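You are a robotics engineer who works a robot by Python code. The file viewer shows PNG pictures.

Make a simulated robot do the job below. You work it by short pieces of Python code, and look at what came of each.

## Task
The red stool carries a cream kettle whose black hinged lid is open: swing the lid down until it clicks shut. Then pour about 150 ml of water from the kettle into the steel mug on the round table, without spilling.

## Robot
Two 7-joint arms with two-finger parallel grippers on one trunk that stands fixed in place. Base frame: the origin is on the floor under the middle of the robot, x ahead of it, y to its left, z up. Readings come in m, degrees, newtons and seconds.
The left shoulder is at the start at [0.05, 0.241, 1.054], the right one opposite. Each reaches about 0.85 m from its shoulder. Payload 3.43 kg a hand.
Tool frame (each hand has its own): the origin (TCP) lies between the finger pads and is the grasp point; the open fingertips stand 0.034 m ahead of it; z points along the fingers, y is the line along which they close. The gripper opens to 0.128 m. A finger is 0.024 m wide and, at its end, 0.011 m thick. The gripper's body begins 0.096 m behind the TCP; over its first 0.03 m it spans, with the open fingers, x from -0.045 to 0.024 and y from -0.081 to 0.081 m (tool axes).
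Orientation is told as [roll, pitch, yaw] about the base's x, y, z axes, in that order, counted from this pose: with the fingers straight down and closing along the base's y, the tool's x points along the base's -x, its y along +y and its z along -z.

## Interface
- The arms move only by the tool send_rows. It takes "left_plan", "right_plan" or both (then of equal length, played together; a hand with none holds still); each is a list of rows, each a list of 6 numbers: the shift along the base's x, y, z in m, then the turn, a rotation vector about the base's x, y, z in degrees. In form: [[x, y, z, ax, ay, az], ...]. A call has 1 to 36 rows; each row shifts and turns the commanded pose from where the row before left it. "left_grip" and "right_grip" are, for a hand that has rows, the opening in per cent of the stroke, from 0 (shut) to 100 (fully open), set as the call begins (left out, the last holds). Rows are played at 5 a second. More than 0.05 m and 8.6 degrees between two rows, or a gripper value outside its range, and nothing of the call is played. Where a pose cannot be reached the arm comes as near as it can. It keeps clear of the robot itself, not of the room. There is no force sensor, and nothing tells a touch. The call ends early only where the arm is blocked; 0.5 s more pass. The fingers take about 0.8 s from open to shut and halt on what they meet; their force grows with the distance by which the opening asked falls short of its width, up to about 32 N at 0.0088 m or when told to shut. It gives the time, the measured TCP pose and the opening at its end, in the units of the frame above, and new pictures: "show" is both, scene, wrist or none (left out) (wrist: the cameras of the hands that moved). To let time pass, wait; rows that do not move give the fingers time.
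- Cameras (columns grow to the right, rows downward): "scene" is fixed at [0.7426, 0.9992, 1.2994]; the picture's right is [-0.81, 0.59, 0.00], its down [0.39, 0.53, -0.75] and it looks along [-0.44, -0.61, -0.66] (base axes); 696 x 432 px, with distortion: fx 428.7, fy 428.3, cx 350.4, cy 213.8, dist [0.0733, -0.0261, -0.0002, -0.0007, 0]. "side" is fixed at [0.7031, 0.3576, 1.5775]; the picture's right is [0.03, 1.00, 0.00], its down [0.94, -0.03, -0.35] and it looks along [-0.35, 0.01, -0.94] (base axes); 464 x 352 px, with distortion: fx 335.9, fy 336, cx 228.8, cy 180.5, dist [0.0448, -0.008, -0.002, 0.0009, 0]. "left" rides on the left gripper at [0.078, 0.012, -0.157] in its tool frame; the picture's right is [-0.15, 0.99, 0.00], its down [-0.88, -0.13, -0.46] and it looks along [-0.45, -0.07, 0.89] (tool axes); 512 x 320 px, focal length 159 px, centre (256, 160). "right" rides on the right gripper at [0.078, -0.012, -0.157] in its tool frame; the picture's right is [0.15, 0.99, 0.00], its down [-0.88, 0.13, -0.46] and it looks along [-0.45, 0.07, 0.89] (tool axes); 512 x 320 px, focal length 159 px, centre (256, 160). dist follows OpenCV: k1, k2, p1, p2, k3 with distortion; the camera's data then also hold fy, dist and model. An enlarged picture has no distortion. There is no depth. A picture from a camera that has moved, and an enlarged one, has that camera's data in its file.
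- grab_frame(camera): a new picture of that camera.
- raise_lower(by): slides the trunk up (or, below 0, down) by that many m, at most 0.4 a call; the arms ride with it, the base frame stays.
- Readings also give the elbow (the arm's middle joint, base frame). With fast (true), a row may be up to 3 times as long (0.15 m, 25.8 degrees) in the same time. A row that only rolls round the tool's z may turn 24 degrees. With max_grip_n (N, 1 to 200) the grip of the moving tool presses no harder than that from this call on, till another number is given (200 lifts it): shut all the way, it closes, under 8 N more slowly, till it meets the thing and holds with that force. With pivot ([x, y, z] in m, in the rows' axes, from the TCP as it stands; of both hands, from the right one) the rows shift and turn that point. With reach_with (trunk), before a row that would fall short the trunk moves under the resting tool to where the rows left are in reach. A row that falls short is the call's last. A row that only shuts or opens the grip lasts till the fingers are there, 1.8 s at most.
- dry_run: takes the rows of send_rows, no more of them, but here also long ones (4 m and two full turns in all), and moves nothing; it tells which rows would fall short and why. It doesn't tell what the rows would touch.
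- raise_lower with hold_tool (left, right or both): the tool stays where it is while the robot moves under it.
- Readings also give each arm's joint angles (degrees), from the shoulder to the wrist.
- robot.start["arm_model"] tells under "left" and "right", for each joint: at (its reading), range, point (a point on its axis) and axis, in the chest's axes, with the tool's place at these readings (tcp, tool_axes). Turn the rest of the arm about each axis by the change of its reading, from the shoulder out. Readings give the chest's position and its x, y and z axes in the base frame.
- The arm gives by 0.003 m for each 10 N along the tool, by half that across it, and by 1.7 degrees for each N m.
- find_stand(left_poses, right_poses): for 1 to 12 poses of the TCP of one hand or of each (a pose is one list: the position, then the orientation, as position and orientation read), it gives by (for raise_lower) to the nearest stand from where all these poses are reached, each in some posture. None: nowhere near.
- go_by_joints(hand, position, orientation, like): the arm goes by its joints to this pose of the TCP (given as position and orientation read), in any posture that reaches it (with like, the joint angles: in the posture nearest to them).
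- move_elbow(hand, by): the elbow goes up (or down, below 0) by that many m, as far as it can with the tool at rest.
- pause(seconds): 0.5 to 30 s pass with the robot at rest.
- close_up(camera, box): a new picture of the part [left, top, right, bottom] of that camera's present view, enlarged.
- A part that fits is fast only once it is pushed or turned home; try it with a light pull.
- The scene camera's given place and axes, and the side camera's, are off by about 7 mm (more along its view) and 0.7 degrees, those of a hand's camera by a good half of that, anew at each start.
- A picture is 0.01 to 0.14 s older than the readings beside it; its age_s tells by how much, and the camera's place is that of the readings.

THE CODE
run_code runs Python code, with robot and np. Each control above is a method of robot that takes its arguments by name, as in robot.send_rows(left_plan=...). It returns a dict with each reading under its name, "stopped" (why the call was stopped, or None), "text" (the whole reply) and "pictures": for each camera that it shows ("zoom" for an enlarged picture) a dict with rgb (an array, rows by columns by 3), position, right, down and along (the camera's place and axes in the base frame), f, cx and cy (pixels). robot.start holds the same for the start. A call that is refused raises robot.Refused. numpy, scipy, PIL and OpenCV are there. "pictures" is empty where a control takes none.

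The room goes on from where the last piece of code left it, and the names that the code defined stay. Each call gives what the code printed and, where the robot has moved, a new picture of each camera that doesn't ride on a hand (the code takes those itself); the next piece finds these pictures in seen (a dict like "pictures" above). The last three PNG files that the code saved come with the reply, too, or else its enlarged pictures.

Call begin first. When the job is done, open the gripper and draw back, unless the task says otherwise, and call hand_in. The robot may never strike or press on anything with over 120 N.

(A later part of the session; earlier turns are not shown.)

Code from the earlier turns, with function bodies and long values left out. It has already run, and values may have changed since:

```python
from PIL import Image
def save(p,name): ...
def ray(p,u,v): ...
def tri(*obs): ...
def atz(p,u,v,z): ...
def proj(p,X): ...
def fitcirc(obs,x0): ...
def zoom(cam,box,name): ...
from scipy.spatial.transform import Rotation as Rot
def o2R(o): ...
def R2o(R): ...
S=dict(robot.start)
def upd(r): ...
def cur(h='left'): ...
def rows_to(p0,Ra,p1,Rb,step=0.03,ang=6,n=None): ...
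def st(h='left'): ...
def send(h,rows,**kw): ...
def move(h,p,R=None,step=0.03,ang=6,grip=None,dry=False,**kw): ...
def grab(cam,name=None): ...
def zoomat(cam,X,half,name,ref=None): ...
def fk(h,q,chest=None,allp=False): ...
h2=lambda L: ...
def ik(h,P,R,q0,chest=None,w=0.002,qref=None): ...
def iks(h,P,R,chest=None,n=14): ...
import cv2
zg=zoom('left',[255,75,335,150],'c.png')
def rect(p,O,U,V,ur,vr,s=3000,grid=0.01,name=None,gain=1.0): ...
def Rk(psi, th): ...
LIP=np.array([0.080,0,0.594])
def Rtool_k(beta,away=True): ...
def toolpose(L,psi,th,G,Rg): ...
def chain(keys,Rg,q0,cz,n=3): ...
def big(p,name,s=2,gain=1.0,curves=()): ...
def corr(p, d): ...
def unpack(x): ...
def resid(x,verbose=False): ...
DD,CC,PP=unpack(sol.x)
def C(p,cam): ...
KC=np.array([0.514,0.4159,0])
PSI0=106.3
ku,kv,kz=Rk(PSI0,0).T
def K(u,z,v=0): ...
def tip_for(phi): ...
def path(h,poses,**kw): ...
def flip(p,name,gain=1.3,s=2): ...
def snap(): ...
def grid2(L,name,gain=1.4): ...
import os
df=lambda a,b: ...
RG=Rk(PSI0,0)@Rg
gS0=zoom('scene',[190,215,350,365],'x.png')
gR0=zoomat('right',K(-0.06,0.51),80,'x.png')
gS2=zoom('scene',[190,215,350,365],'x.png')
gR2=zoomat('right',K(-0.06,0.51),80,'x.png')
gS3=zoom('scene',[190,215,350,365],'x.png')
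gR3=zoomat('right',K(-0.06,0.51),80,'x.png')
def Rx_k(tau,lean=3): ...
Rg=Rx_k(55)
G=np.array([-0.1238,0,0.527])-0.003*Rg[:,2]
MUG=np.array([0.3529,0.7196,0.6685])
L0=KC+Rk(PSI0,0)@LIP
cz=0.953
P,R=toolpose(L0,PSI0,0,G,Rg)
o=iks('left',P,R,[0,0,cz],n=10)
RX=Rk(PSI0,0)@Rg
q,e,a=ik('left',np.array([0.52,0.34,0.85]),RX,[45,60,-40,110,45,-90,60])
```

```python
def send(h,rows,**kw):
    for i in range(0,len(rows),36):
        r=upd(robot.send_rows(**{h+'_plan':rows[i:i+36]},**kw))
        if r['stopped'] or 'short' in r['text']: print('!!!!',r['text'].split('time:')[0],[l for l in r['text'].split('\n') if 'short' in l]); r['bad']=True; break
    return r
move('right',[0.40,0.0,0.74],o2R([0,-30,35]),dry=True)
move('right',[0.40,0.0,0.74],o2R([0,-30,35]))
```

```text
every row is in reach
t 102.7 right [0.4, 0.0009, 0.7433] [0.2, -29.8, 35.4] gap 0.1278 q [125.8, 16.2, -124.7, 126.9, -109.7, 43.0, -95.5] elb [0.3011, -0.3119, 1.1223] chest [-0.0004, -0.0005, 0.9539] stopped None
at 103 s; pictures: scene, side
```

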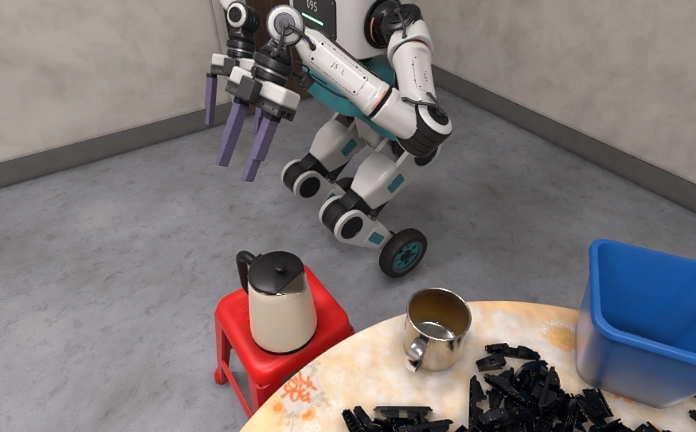

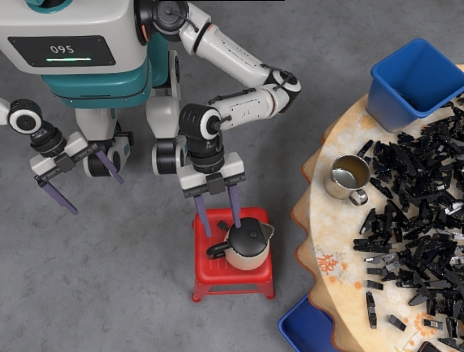

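```python
KC=np.array([0.514,0.4159,0])-0.0025*ku
Pgr=KC+Rk(PSI0,0)@G; zt=RX[:,2]
move('left',Pgr-0.16*zt,RX,grip=36)
move('left',Pgr-0.085*zt,RX,step=0.02)
pl=grab('left'); zh=zoomat('left',K(-0.09,0.52),100,'a.png',pl)
_=rect(C(zh,'left'),KC,ku,kz,(-0.17,0.0),(0.41,0.62),name='b.png',gain=1.6,s=4000); print(zh['position'])
```

```text
t 104.7 left [0.4578, 0.2757, 0.6588] [-3.2, -34.8, 18.0] gap 0.046 q [31.9, 56.4, -46.5, 130.0, 29.4, -88.5, 73.3] elb [0.1585, 0.4915, 0.8079] chest [-0.0005, -0.0006, 0.954] stopped None
t 105.9 left [0.5005, 0.2823, 0.5991] [-3.6, -35.1, 18.2] gap 0.046 q [29.8, 51.7, -49.2, 116.2, 23.9, -77.5, 69.8] elb [0.1634, 0.4771, 0.7843] chest [-0.0006, -0.0006, 0.9539] stopped None
[0.3495 0.2551 0.6817]
at 106 s; pictures: scene, side, a.png, b.png
```

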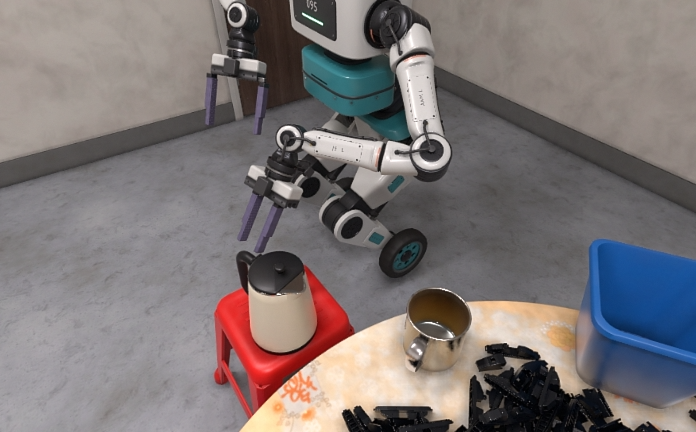

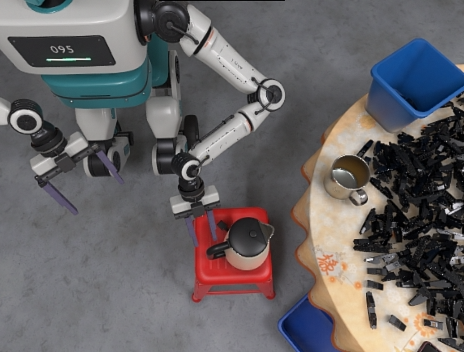

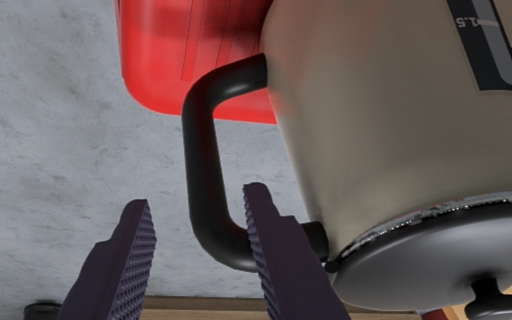

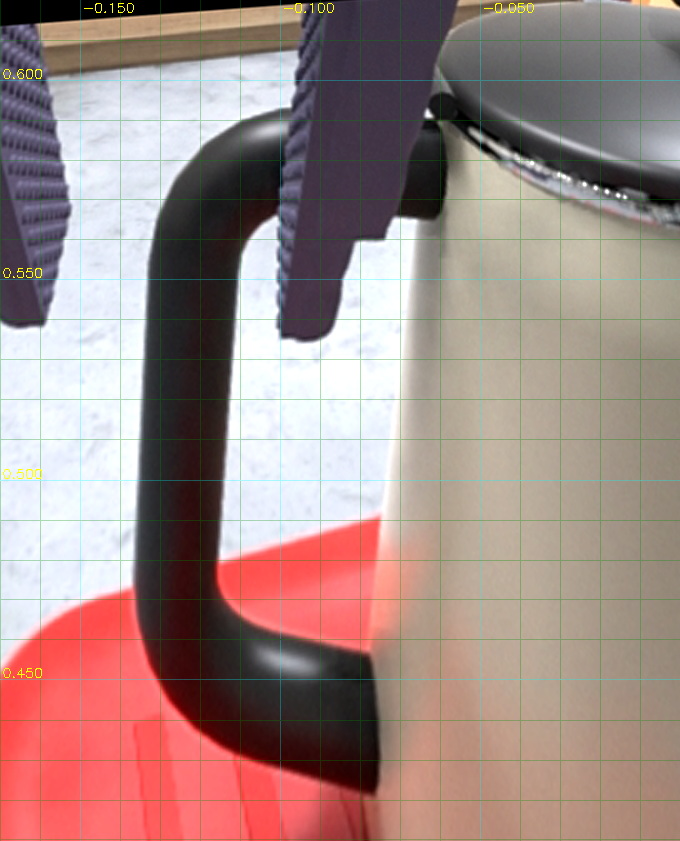

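```python
G=np.array([-0.1232,0,0.526])-0.003*Rg[:,2]; Pgr=KC+Rk(PSI0,0)@G
move('left',Pgr-0.035*zt,RX,step=0.012)
move('left',Pgr,RX,step=0.008); print(Pgr)
pl=grab('left','c.png'); zh=zoomat('left',K(-0.11,0.52),90,'a.png',pl)
z=zoomat('right',K(-0.08,0.53),45,'b.png'); flip(z,'b.png',1.6)
```

```text
t 107.6 left [0.528, 0.2926, 0.5574] [-4.2, -34.6, 18.9] gap 0.046 q [30.5, 48.4, -51.5, 105.4, 22.5, -70.0, 68.0] elb [0.1698, 0.4613, 0.7732] chest [-0.0003, -0.0006, 0.9529] stopped None
t 109.0 left [0.5468, 0.2925, 0.5269] [-3.4, -35.2, 18.6] gap 0.046 q [30.7, 44.5, -52.6, 97.3, 20.1, -65.3, 66.4] elb [0.1806, 0.4476, 0.7586] chest [-0.0003, -0.0006, 0.9529] stopped None
[0.54759214 0.29489297 0.52845409]
at 109 s; pictures: scene, side, c.png, a.png, b.png
```

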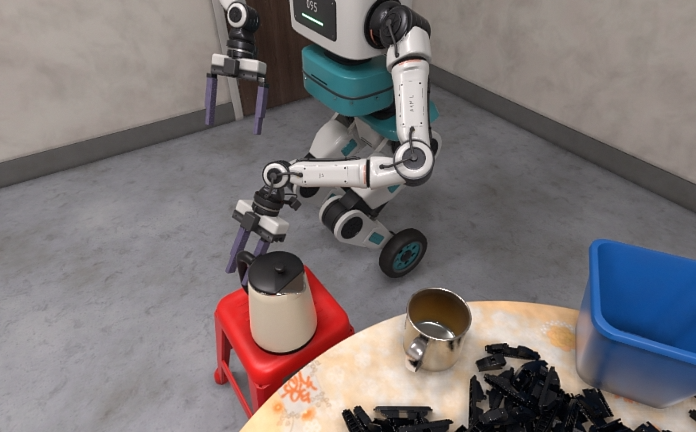

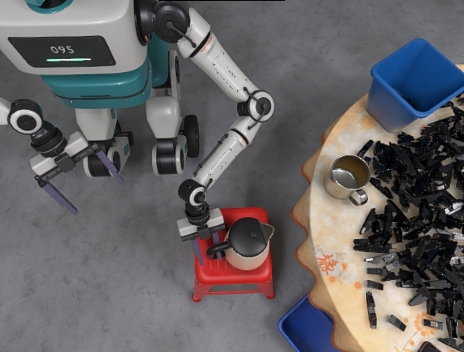

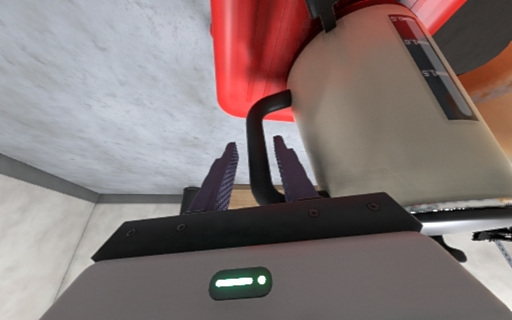

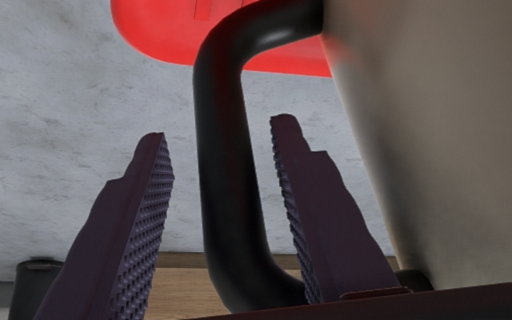

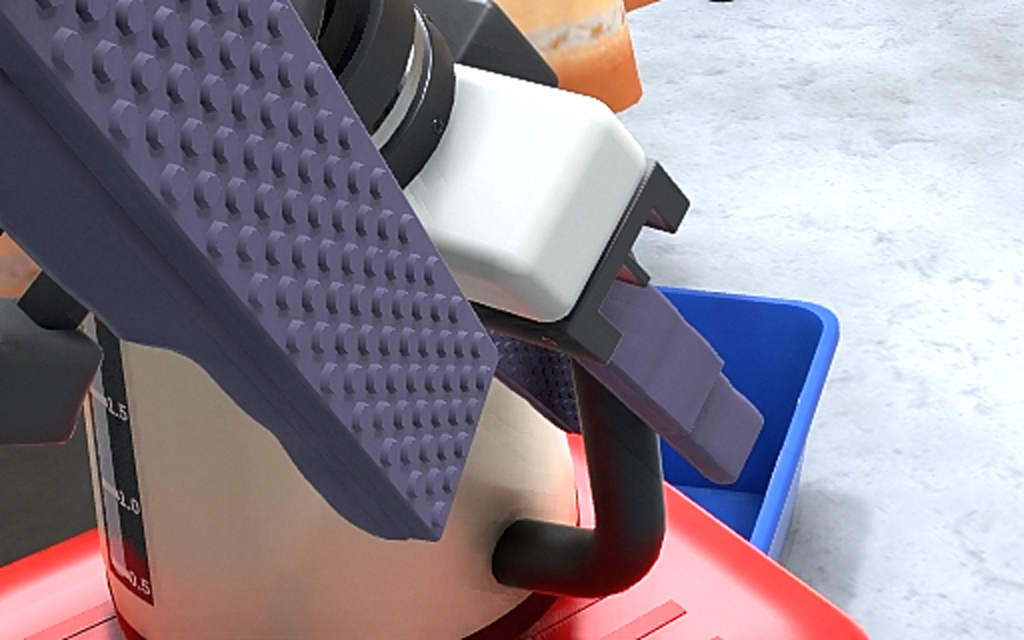

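```python
r=send('left',[[*(0.0018*ku+[0,0,0.001]),0,0,0]]); st()
r=send('left',[[0,0,0,0,0,0]]*3,left_grip=21)
r=send('left',[[0,0,0,0,0,0]]*8,left_grip=0); st()
Pg,Rgm=cur()
gS0=zoom('scene',[190,215,350,365],'x.png'); gL0=grab('left'); gD0=zoom('side',[170,200,290,290],'x.png')
r=send('left',[[0,0,0.003,0,0,0]]*12); st()
gS1=zoom('scene',[190,215,350,365],'x.png'); gL1=grab('left')
os.remove('x.png')
grid2([gS0['rgb'],gS1['rgb']],'a.png',1.2); grid2([gL0['rgb'],gL1['rgb'],df(gL0,gL1)//2],'b.png',1.5)
```

```text
t 109.5 left [0.5471, 0.2953, 0.5278] [-3.4, -35.2, 18.6] gap 0.046 q [30.6, 44.9, -52.5, 97.5, 20.4, -65.2, 66.3] elb [0.179, 0.4504, 0.7601] chest [-0.0003, -0.0006, 0.9529] stopped None
t 112.9 left [0.5468, 0.2953, 0.528] [-4.2, -35.2, 18.4] gap 0.0231 q [30.4, 45.4, -52.3, 97.7, 20.8, -64.4, 66.0] elb [0.1775, 0.4493, 0.7628] chest [-0.0003, -0.0005, 0.9529] stopped None
t 116.7 left [0.5464, 0.297, 0.5651] [-3.5, -35.1, 18.4] gap 0.0236 q [32.5, 46.8, -50.5, 102.5, 23.7, -70.4, 64.9] elb [0.1806, 0.457, 0.7703] chest [-0.0002, -0.0001, 0.9528] stopped None
at 117 s; pictures: scene, side, a.png, b.png
```

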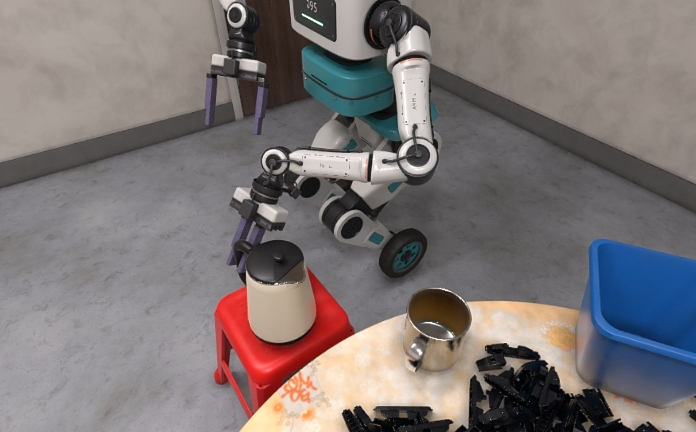

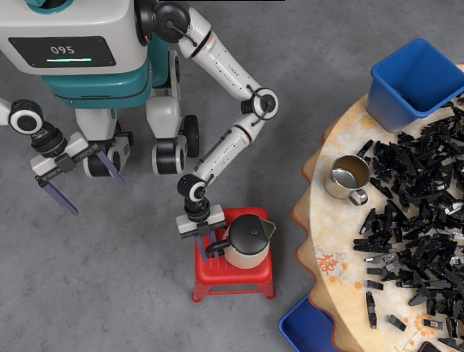

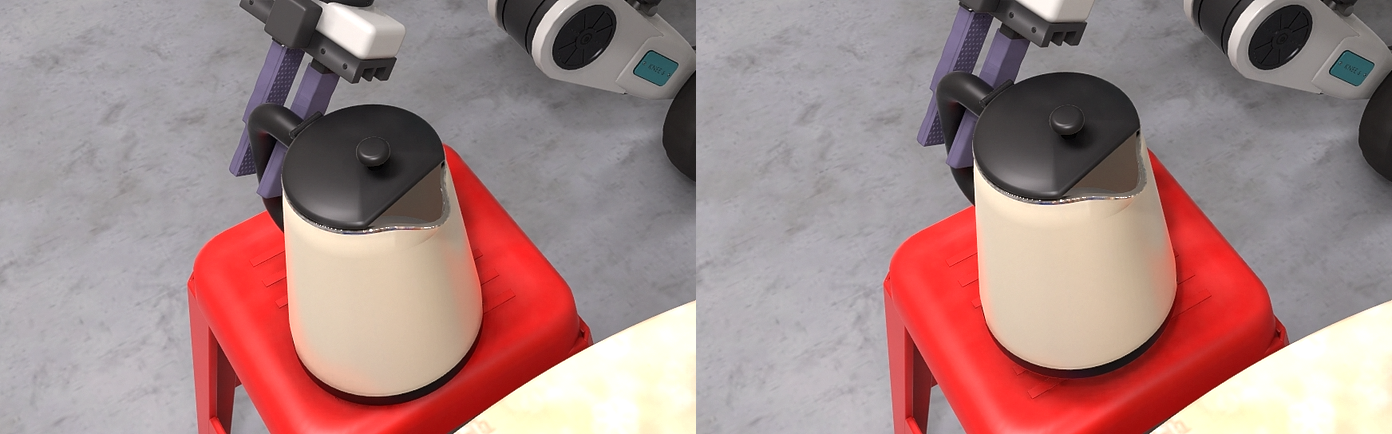

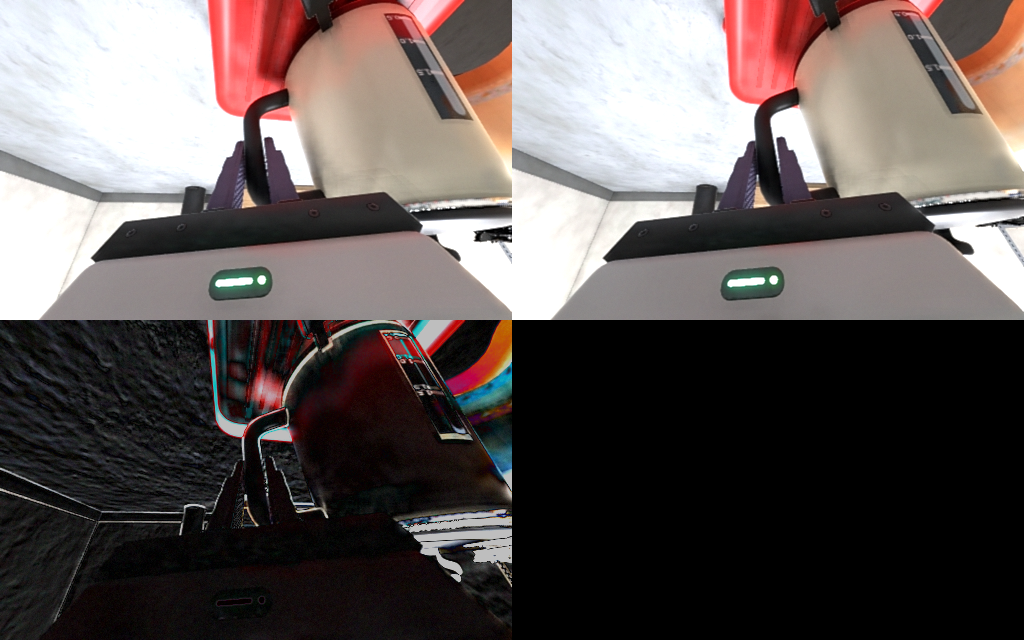

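```python
h0=zoom('left',[330,0,512,140],'x.png')
upd(robot.pause(seconds=4)); st()
h1=zoom('left',[330,0,512,140],'x.png'); os.remove('x.png')
grid2([h0['rgb'],h1['rgb'],df(h0,h1)],'a.png',1.3)
# gauge marks on the cone
def rout(z): return 0.0596+(0.5937-z)*0.1065
def oncone(p,u,v,kc):
    o,d=ray(p,u,v)
    for t in np.arange(0.05,0.6,0.0002):
        X=o+d*t
        if np.hypot(*(X[:2]-kc[:2]))<rout(X[2]): return X
KC0=np.array([0.514,0.4159,0])
for n,uv in [('0.5',(248,62)),('1.0',(258,126)),('1.5',(269,201)),('bottom',(230,13))]: print(n,oncone(C(zg,'left'),*uv,KC0))
# interior model
zz=np.arange(0.40,0.594,0.001)+0.0005; g=np.arange(-0.085,0.085,0.001)+0.0005
U,V,Z=np.meshgrid(g,g,zz,indexing='ij')
az=np.arctan2(V,U); bump=0.0205*np.exp(-(az/0.30)**2)*np.clip((Z-0.545)/0.049,0,1)**1.5
inside=np.hypot(U,V)<rout(Z)-0.0022+bump
for zf in (0.405,0.412):
    m=inside&(Z>zf); Ui,Zi=U[m],Z[m]
    print('floor',zf,'V0',(Zi<0.4477).sum()/1000,[ (zq,(Zi<zq).sum()//1000) for zq in (0.44,0.47,0.505)])
    print([(th,int((((Zi-0.594)*np.cos(np.radians(th))-(Ui-0.078)*np.sin(np.radians(th)))<0).sum()/1000)) for th in range(60,86,2)])
```

```text
t 120.7 left [0.5464, 0.2969, 0.565] [-3.5, -35.1, 18.4] gap 0.0236 q [32.5, 46.8, -50.5, 102.5, 23.7, -70.3, 64.9] elb [0.1806, 0.457, 0.7703] chest [-0.0002, -0.0001, 0.9528] stopped None
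0.5 [0.43822274 0.41457244 0.44051479]
1.0 [0.44144973 0.41446614 0.47072332]
1.5 [0.44494896 0.41398171 0.50448139]
bottom [0.43584537 0.40998502 0.41644865]
floor 0.405 V0 764.288 [(0.44, np.int64(629)), (0.47, np.int64(1120)), (0.505, np.int64(1639))]
[(60, 948), (62, 843), (64, 742), (66, 647), (68, 556), (70, 471), (72, 392), (74, 318), (76, 251), (78, 189), (80, 134), (82, 87), (84, 49)]
floor 0.412 V0 633.48 [(0.44, np.int64(498)), (0.47, np.int64(989)), (0.505, np.int64(1508))]
[(60, 852), (62, 755), (64, 664), (66, 576), (68, 494), (70, 417), (72, 345), (74, 279), (76, 219), (78, 163), (80, 115), (82, 73), (84, 40)]
at 121 s; pictures: scene, side, a.png
```

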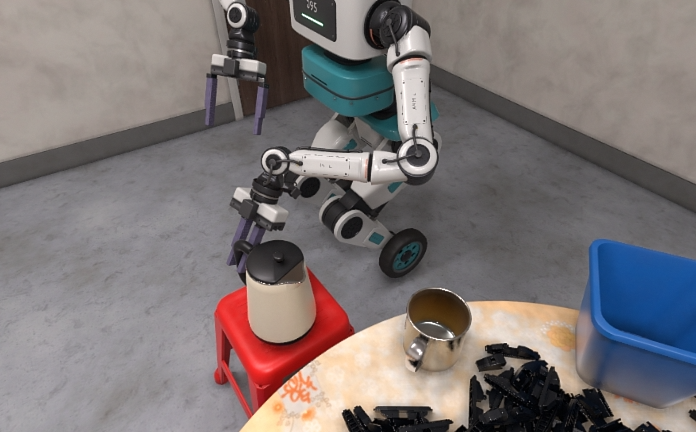

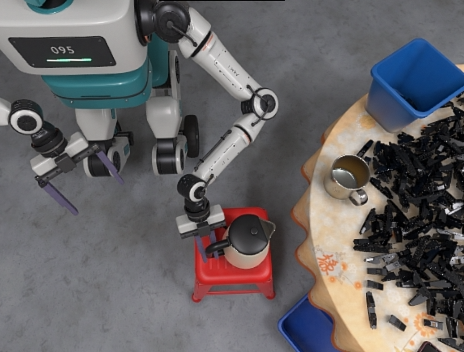

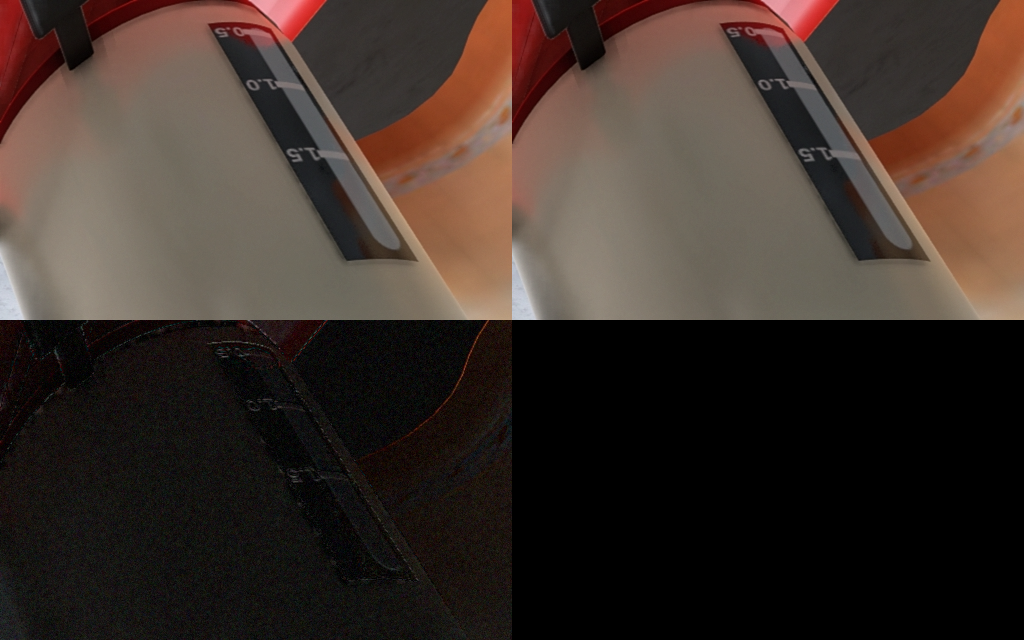

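```python
G=Rk(PSI0,0).T@(Pg-KC); Rg=Rk(PSI0,0).T@Rgm; print(G.round(4))
def kpose():
    P,R=cur(); Rkk=R@Rg.T; L=P-Rkk@(G-LIP)
    v=Rkk[:,1]; psi=np.degrees(np.arctan2(-v[0],v[1])); roll=np.degrees(np.arcsin(v[2]))
    h=np.array([np.cos(np.radians(psi)),np.sin(np.radians(psi)),0]); th=np.degrees(np.arctan2(Rkk[:,2]@h,Rkk[2,2]))
    return np.r_[L,psi,th],roll
def kst():
    k,ro=kpose(); print('t',S['time'],'lip',k[:3].round(4),'psi %.1f th %.2f roll %.1f'%(k[3],k[4],ro),'gap',S['left_finger_gap'],'q',S['left_joint angles'],'elb',S['left_elbow'])
def krows(keys,ns,smooth=True):
    p0,Ra=cur(); a=kpose()[0]; rows=[]
    # spread the start's small roll error over the first leg
    Pa,Rn=toolpose(a[:3],a[3],a[4],G,Rg); dP=p0-Pa; dR=Rot.from_matrix(Ra@Rn.T).as_rotvec(); first=True
    for b,n in zip(keys,ns):
        b=np.array(b,float)
        for i in range(1,n+1):
            s=i/n; s=(1-np.cos(np.pi*s))/2 if smooth else s
            k=a*(1-s)+b*s; P,R=toolpose(k[:3],k[3],k[4],G,Rg)
            if first: P=P+dP*(1-s); R=Rot.from_rotvec(dR*(1-s)).as_matrix()@R
            rows+=rows_to(p0,Ra,P,R,n=1); p0,Ra=P,R
        a=b; first=False
    return rows
kst()
PSI=125; uu=np.array([np.cos(np.radians(PSI)),np.sin(np.radians(PSI)),0]); LP=MUG-0.015*uu+[0,0,0.025]; print(LP)
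k1=[0.485,0.49,0.74,110,20]; k2=[0.44,0.58,0.77,120,40]; k3=[*(LP+[0,0,0.045]),PSI,50]
print(robot.dry_run(left_plan=krows([k1,k2,k3,[*LP,PSI,62],[*LP,PSI,76]],[6,6,6,4,4],False))['text'])
print('bin corner',tri((C(robot.start['pictures']['scene'],'scene'),593,243),(C(robot.start['pictures']['side'],'side'),372,69)))
```

```text
[-0.1225  0.0024  0.528 ]
t 120.7 lip [0.4908 0.4909 0.633 ] psi 106.7 th -0.57 roll 0.1 gap 0.0236 q [32.5, 46.8, -50.5, 102.5, 23.7, -70.3, 64.9] elb [0.1806, 0.457, 0.7703]
[0.36150365 0.70731272 0.6935    ]
every row is in reach
bin corner (array([0.061 , 0.8016, 0.7383]), [0.0041, 0.0041])
at 121 s; pictures: scene, side
```

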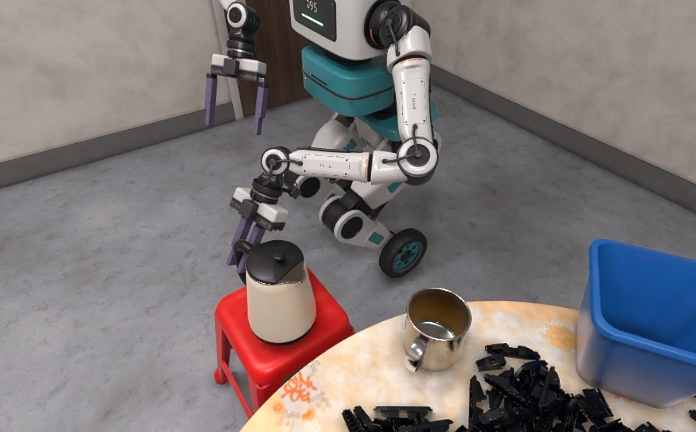

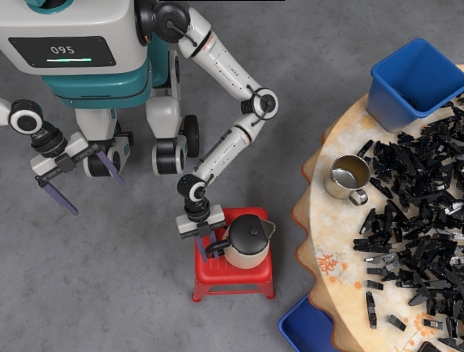

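```python
r=send('left',krows([k1],[22])); kst()
if not r.get('bad'):
    r=send('left',krows([k2],[24])); kst()
pl=grab('left','a.png')
```

```text
t 125.6 lip [0.4853 0.4888 0.7401] psi 110.2 th 19.87 roll 0.1 gap 0.0241 q [40.0, 55.8, -33.8, 115.2, 48.4, -75.0, 68.8] elb [0.1799, 0.49, 0.8266]
t 131.8 lip [0.4389 0.5806 0.7689] psi 120.0 th 39.97 roll -0.0 gap 0.023 q [13.4, 93.1, -8.5, 113.1, 84.1, -40.2, 71.3] elb [0.0663, 0.5493, 0.9689]
at 132 s; pictures: scene, side, a.png
```

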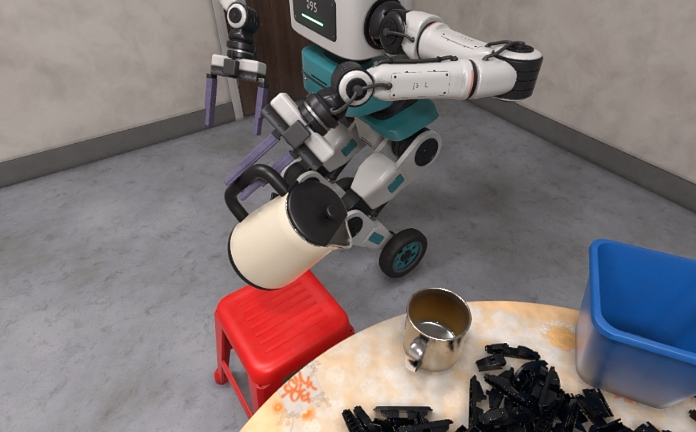

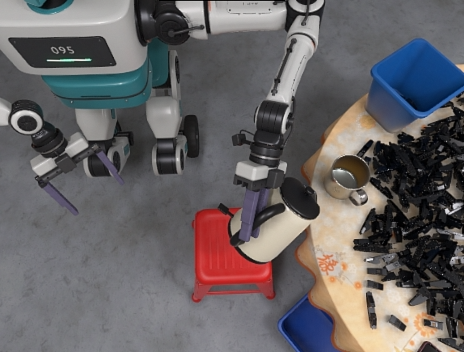

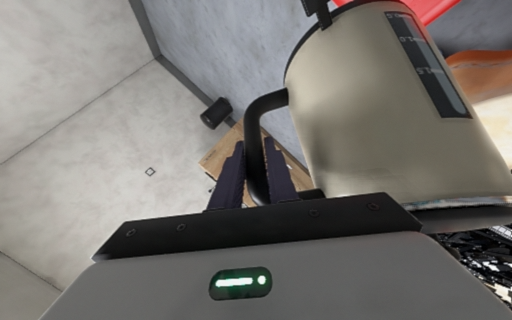

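```python
print(robot.dry_run(left_plan=krows([k3,[*LP,PSI,62],[*LP,PSI,76]],[10,6,6],False))['text'])
r=send('left',krows([k3],[24])); kst()
tt=np.linspace(0,2*np.pi,60,endpoint=False)
def ring(c,r,z): return np.c_[c[0]+r*np.cos(tt),c[1]+r*np.sin(tt),np.full_like(tt,z)]
def kmodel():
    P,R=cur(); Rkk=R@Rg.T
    M=np.vstack([ring([0,0],0.0596,0.5937),ring([0,0],0.0785,0.4165),[LIP,[0.0155,0,0.6255],[0.0155,0,0.620]]])
    return P+(M-G)@Rkk.T
mr=ring(CC['mrim'],0.0557,0.6668)
a=zoom('scene',[300,200,520,380],'a.png'); big(C(a,'scene'),'a.png',2,1.2,[(kmodel(),(0,255,0)),(mr,(0,255,255))])
b=zoom('side',[260,130,400,250],'b.png'); big(C(b,'side'),'b.png',2,1.2,[(kmodel(),(0,255,0)),(mr,(0,255,255))])
```

```text
every row is in reach
t 136.9 lip [0.3623 0.7074 0.7383] psi 124.6 th 49.98 roll -0.2 gap 0.023 q [60.6, 111.2, -68.2, 100.3, 141.9, -30.5, 15.9] elb [-0.0275, 0.5356, 1.0079]
at 137 s; pictures: scene, side, a.png, b.png
```

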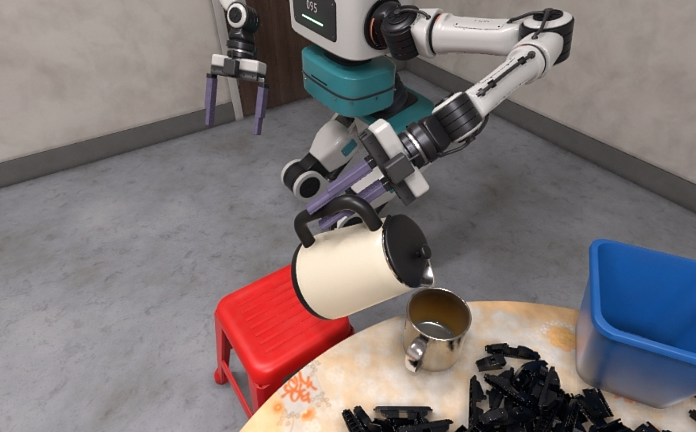

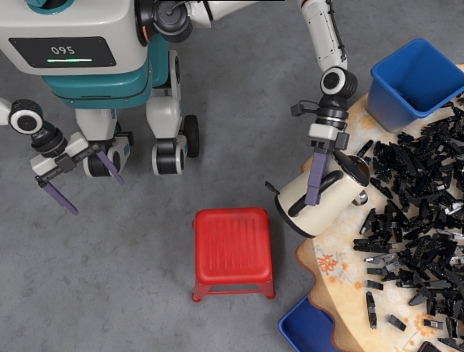

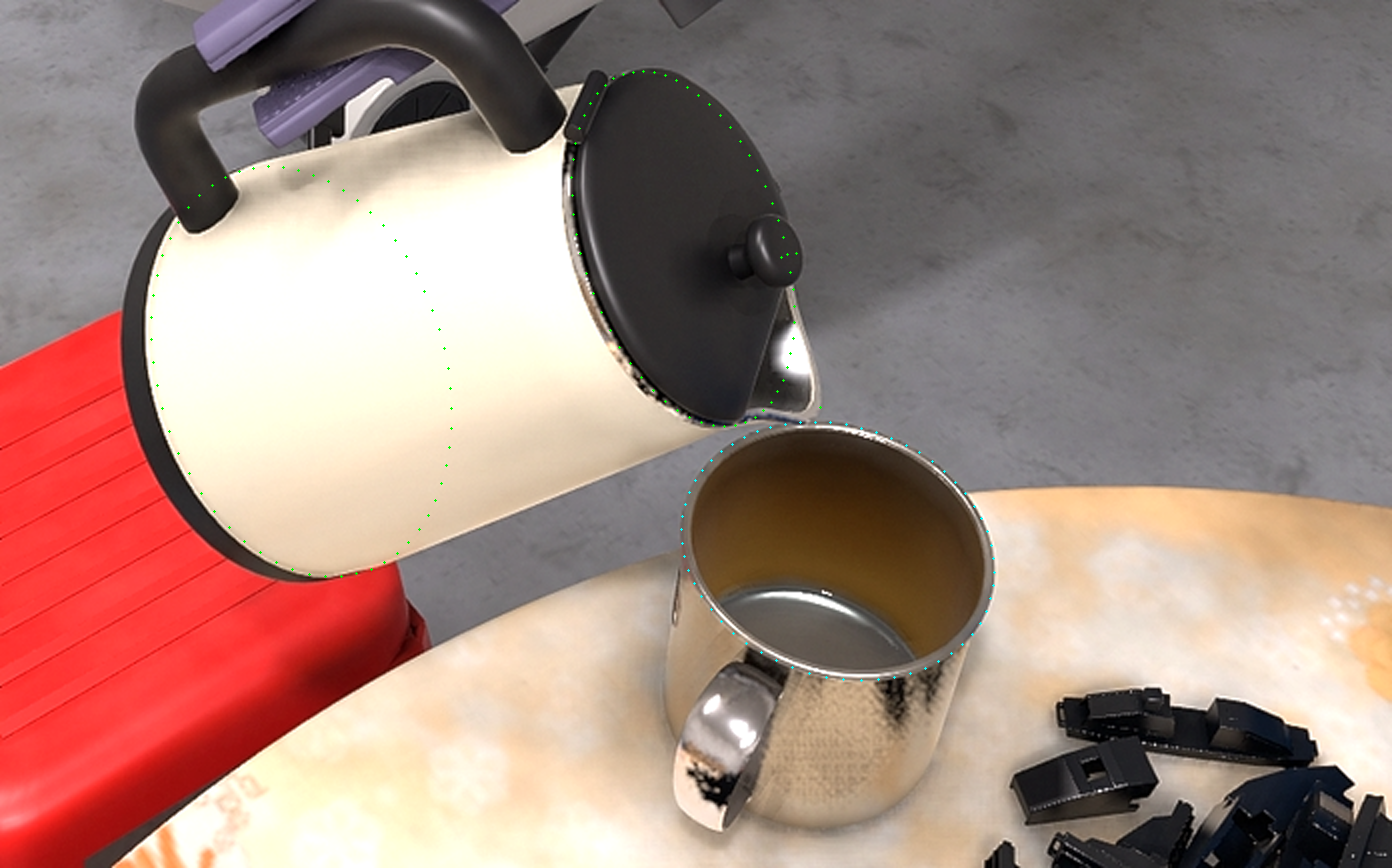

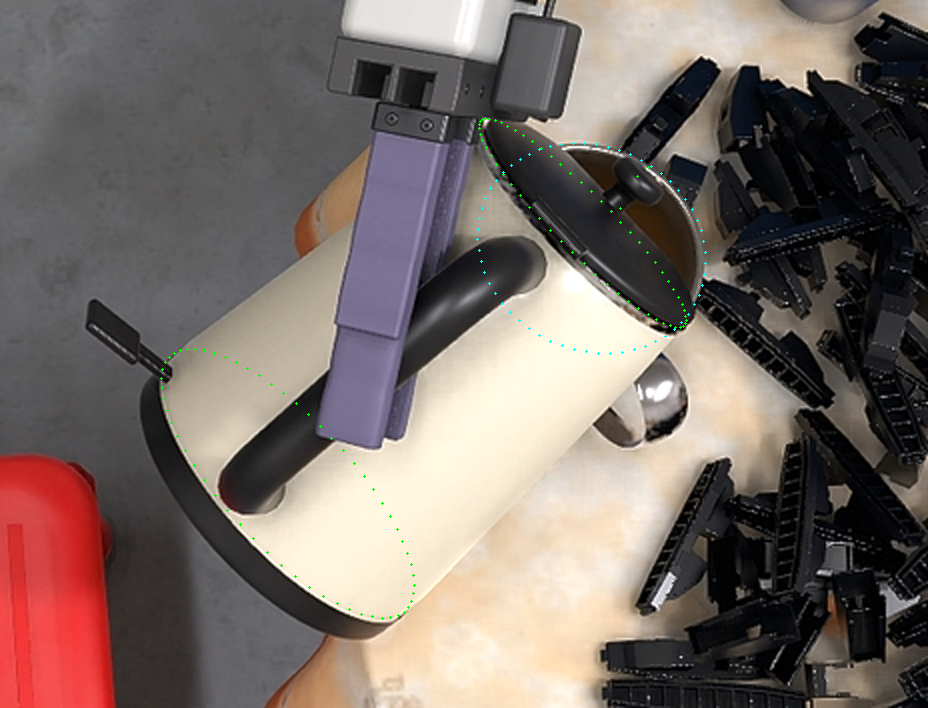

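```python
r=upd(robot.move_elbow(hand='left',by=-0.13)); kst()
print(robot.dry_run(left_plan=krows([[*LP,PSI,59],[*LP,PSI,72]],[10,13],False))['text'])
r=send('left',krows([[*LP,PSI,59]],[18])); kst()
MB=[392,268,488,352]
def unwrap(p,cam='scene',az=(160,275),zr=(0.558,0.608),r=0.0519,sx=4,sz=8000):
    A=np.radians(np.arange(az[0],az[1],1/sx)); Zs=np.arange(zr[1],zr[0],-1/sz); AA,ZZ=np.meshgrid(A,Zs)
    X=np.stack([CC['mring'][0]+r*np.cos(AA),CC['mring'][1]+r*np.sin(AA),ZZ],-1)
    uv=proj(C(p,cam),X.reshape(-1,3)).reshape(*AA.shape,2).astype(np.float32)
    im=cv2.remap(p['rgb'],uv[...,0],uv[...,1],cv2.INTER_CUBIC); raw=im.copy()
    im=np.clip(im*1.5,0,255).astype(np.uint8)
    for ml in range(0,225,25):
        z=0.5673+ml*1e-6/(np.pi*0.0519**2); y=int(round((zr[1]-z)*sz))
        for x0 in (0,im.shape[1]//2-6,im.shape[1]-25): cv2.line(im,(x0,y),(x0+(12 if 0<x0<im.shape[1]-30 else 25),y),(0,255,0),1)
        cv2.putText(im,str(ml),(28,y+4),0,.4,(0,255,0),1)
    return im,raw
m0=zoom('scene',MB,'a.png'); u0,raw0=unwrap(m0); Image.fromarray(u0).save('b.png'); big(C(m0,'scene'),'a.png',1,1.2,[(kmodel()[-3:],(0,255,0))])
```

```text
t 139.4 lip [0.3609 0.7066 0.7392] psi 124.9 th 50.16 roll -0.0 gap 0.023 q [134.5, 112.7, -115.8, 100.4, 103.9, -52.6, 36.9] elb [-0.0152, 0.534, 0.8767]
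every row is in reach
t 143.7 lip [0.3627 0.7071 0.6942] psi 125.3 th 58.78 roll -0.1 gap 0.023 q [137.9, 117.5, -120.7, 95.9, 113.8, -50.2, 27.2] elb [-0.0269, 0.5237, 0.8527]
at 144 s; pictures: scene, side, b.png, a.png
```

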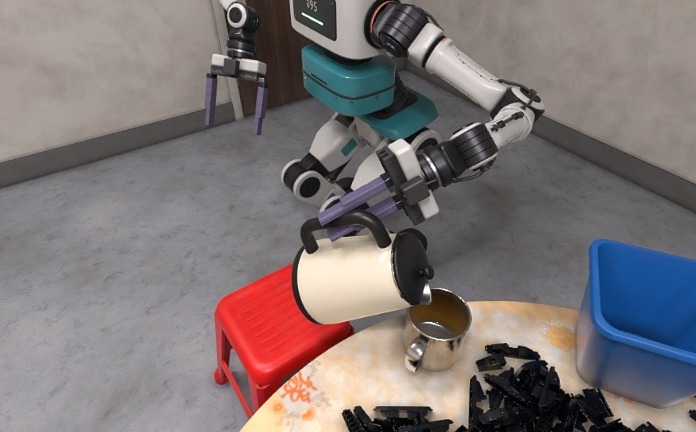

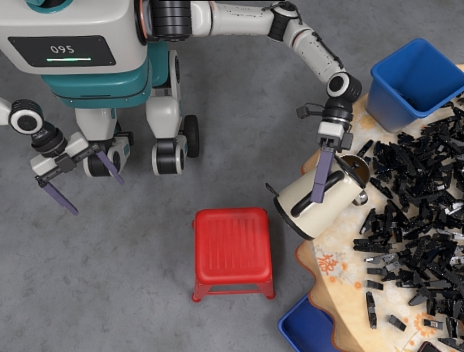

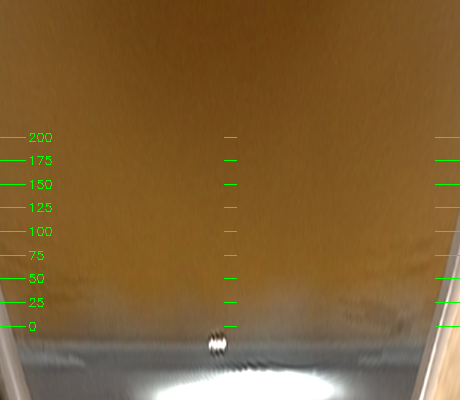

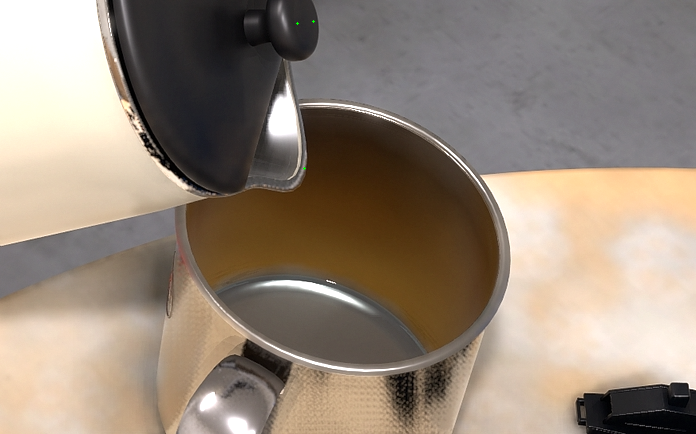

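```python
def tilt(d,n=1):
    k,_=kpose(); v=Rk(k[3],0)[:,1]
    r=send('left',[[0,0,0,*map(float,v*d/n)]]*n,pivot=list(map(float,k[:3]-cur()[0]))); return r
Z0=0.5651
def unwrap(p,cam='scene',az=(160,275),zr=(0.558,0.598),r=0.0519,sx=4,sz=8000):
    A=np.radians(np.arange(az[0],az[1],1/sx)); Zs=np.arange(zr[1],zr[0],-1/sz); AA,ZZ=np.meshgrid(A,Zs)
    X=np.stack([CC['mring'][0]+r*np.cos(AA),CC['mring'][1]+r*np.sin(AA),ZZ],-1)
    uv=proj(C(p,cam),X.reshape(-1,3)).reshape(*AA.shape,2).astype(np.float32)
    im=cv2.remap(p['rgb'],uv[...,0],uv[...,1],cv2.INTER_CUBIC); raw=im.copy()
    im=np.clip(im*1.5,0,255).astype(np.uint8)
    for ml in range(0,225,25):
        z=Z0+ml*1e-6/(np.pi*0.0519**2); y=int(round((zr[1]-z)*sz))
        for x0 in (0,im.shape[1]//2+40,im.shape[1]-25): cv2.line(im,(x0,y),(x0+(12 if 0<x0<im.shape[1]-30 else 25),y),(0,255,0),1)
        cv2.putText(im,str(ml),(28,y+4),0,.4,(0,255,0),1)
    return im,raw
log=[]
def look():
    r=robot.close_up(camera='scene',box=MB); p=r['pictures']['zoom']; log.append((S['time'],kpose()[0][4],p)); return p
def show(n=4):
    L=log[-n:]; A=[];B=[]
    for t,th,p in L:
        a=p['rgb'].copy(); cv2.putText(a,'t %.1f th %.2f'%(t,th),(480,20),0,.55,(255,255,0),1); A.append(a); B.append(unwrap(p)[0])
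    grid2(A,'a.png',1.25); grid2(B,'b.png',1)
look()
for d in (1.5,1.2,1.0):
    tilt(d,4); kst(); look()
show()
```

```text
t 145.3 lip [0.3644 0.7075 0.6938] psi 125.1 th 60.24 roll -0.3 gap 0.023 q [138.9, 117.9, -120.8, 94.8, 115.6, -50.9, 25.9] elb [-0.0275, 0.5232, 0.8493]
t 146.9 lip [0.3623 0.7064 0.6935] psi 125.3 th 61.43 roll -0.2 gap 0.023 q [140.1, 118.6, -120.4, 94.5, 115.7, -52.1, 26.2] elb [-0.025, 0.5196, 0.8423]
t 148.5 lip [0.3645 0.7076 0.6935] psi 125.0 th 62.49 roll -0.2 gap 0.023 q [140.6, 118.6, -120.4, 93.7, 116.8, -52.5, 25.8] elb [-0.0256, 0.5224, 0.8437]
at 149 s; pictures: scene, side, a.png, b.png
```

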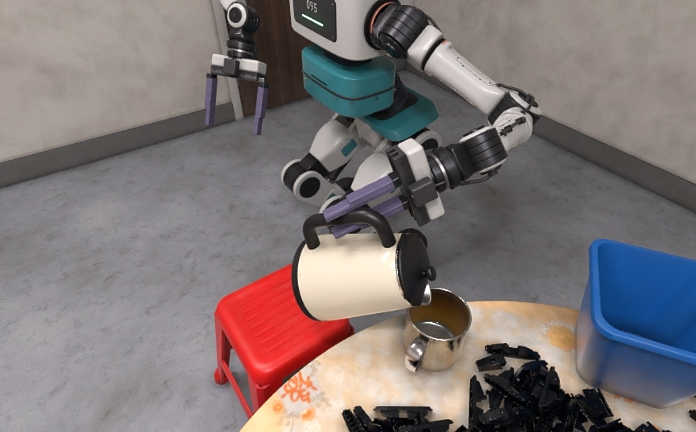

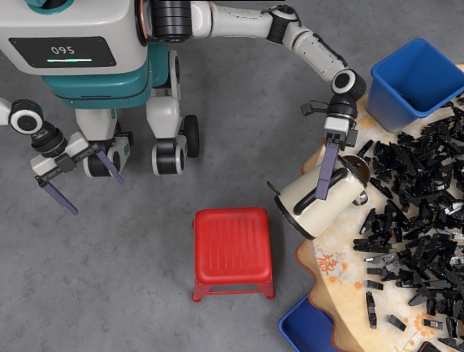

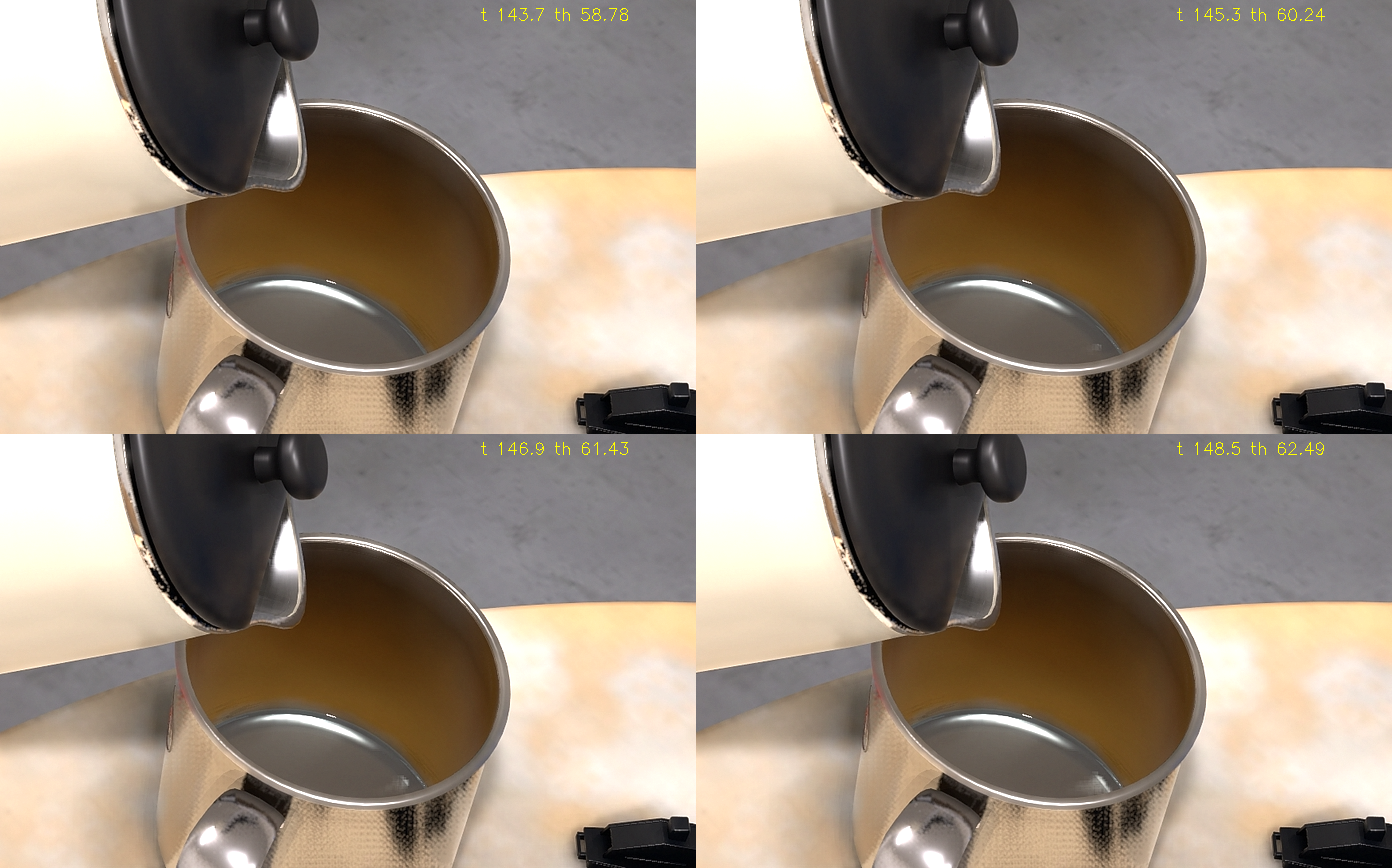

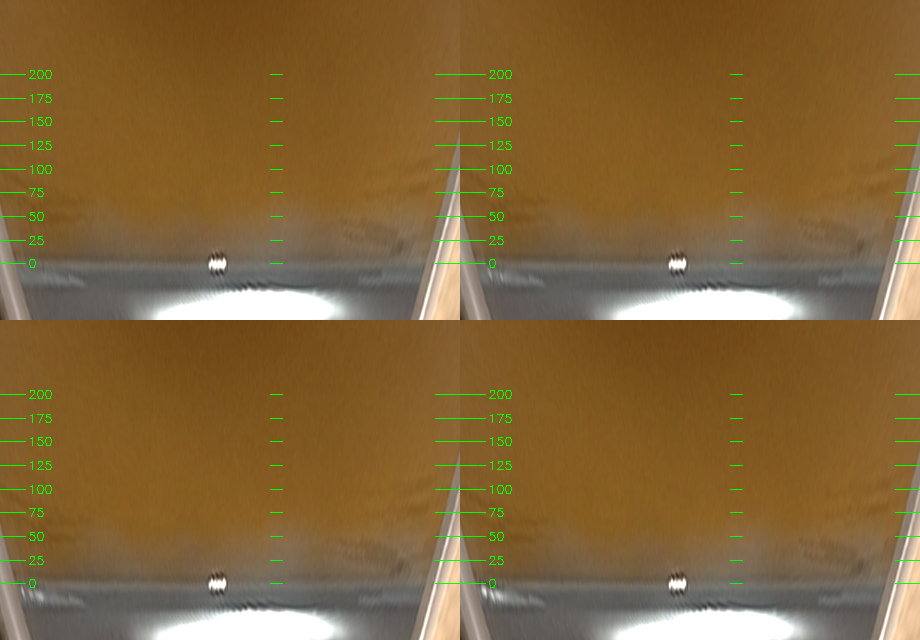

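```python
for d in (1.2,1.2,1.1):
    tilt(d,4); kst(); look()
upd(robot.pause(seconds=1)); look()
show()
```

```text
t 150.1 lip [0.3639 0.7078 0.6938] psi 125.2 th 63.79 roll -0.3 gap 0.023 q [141.3, 119.1, -120.2, 92.9, 118.2, -53.1, 24.8] elb [-0.0237, 0.5186, 0.8373]
t 151.8 lip [0.3626 0.7068 0.6942] psi 125.0 th 64.94 roll 0.0 gap 0.023 q [141.7, 119.1, -120.1, 92.0, 119.3, -53.8, 24.6] elb [-0.0289, 0.5202, 0.843]
t 153.5 lip [0.3624 0.7081 0.6936] psi 124.8 th 66.41 roll -0.2 gap 0.023 q [142.4, 119.8, -119.9, 91.3, 120.6, -54.5, 23.7] elb [-0.0254, 0.5202, 0.8364]
at 155 s; pictures: scene, side, a.png, b.png
```

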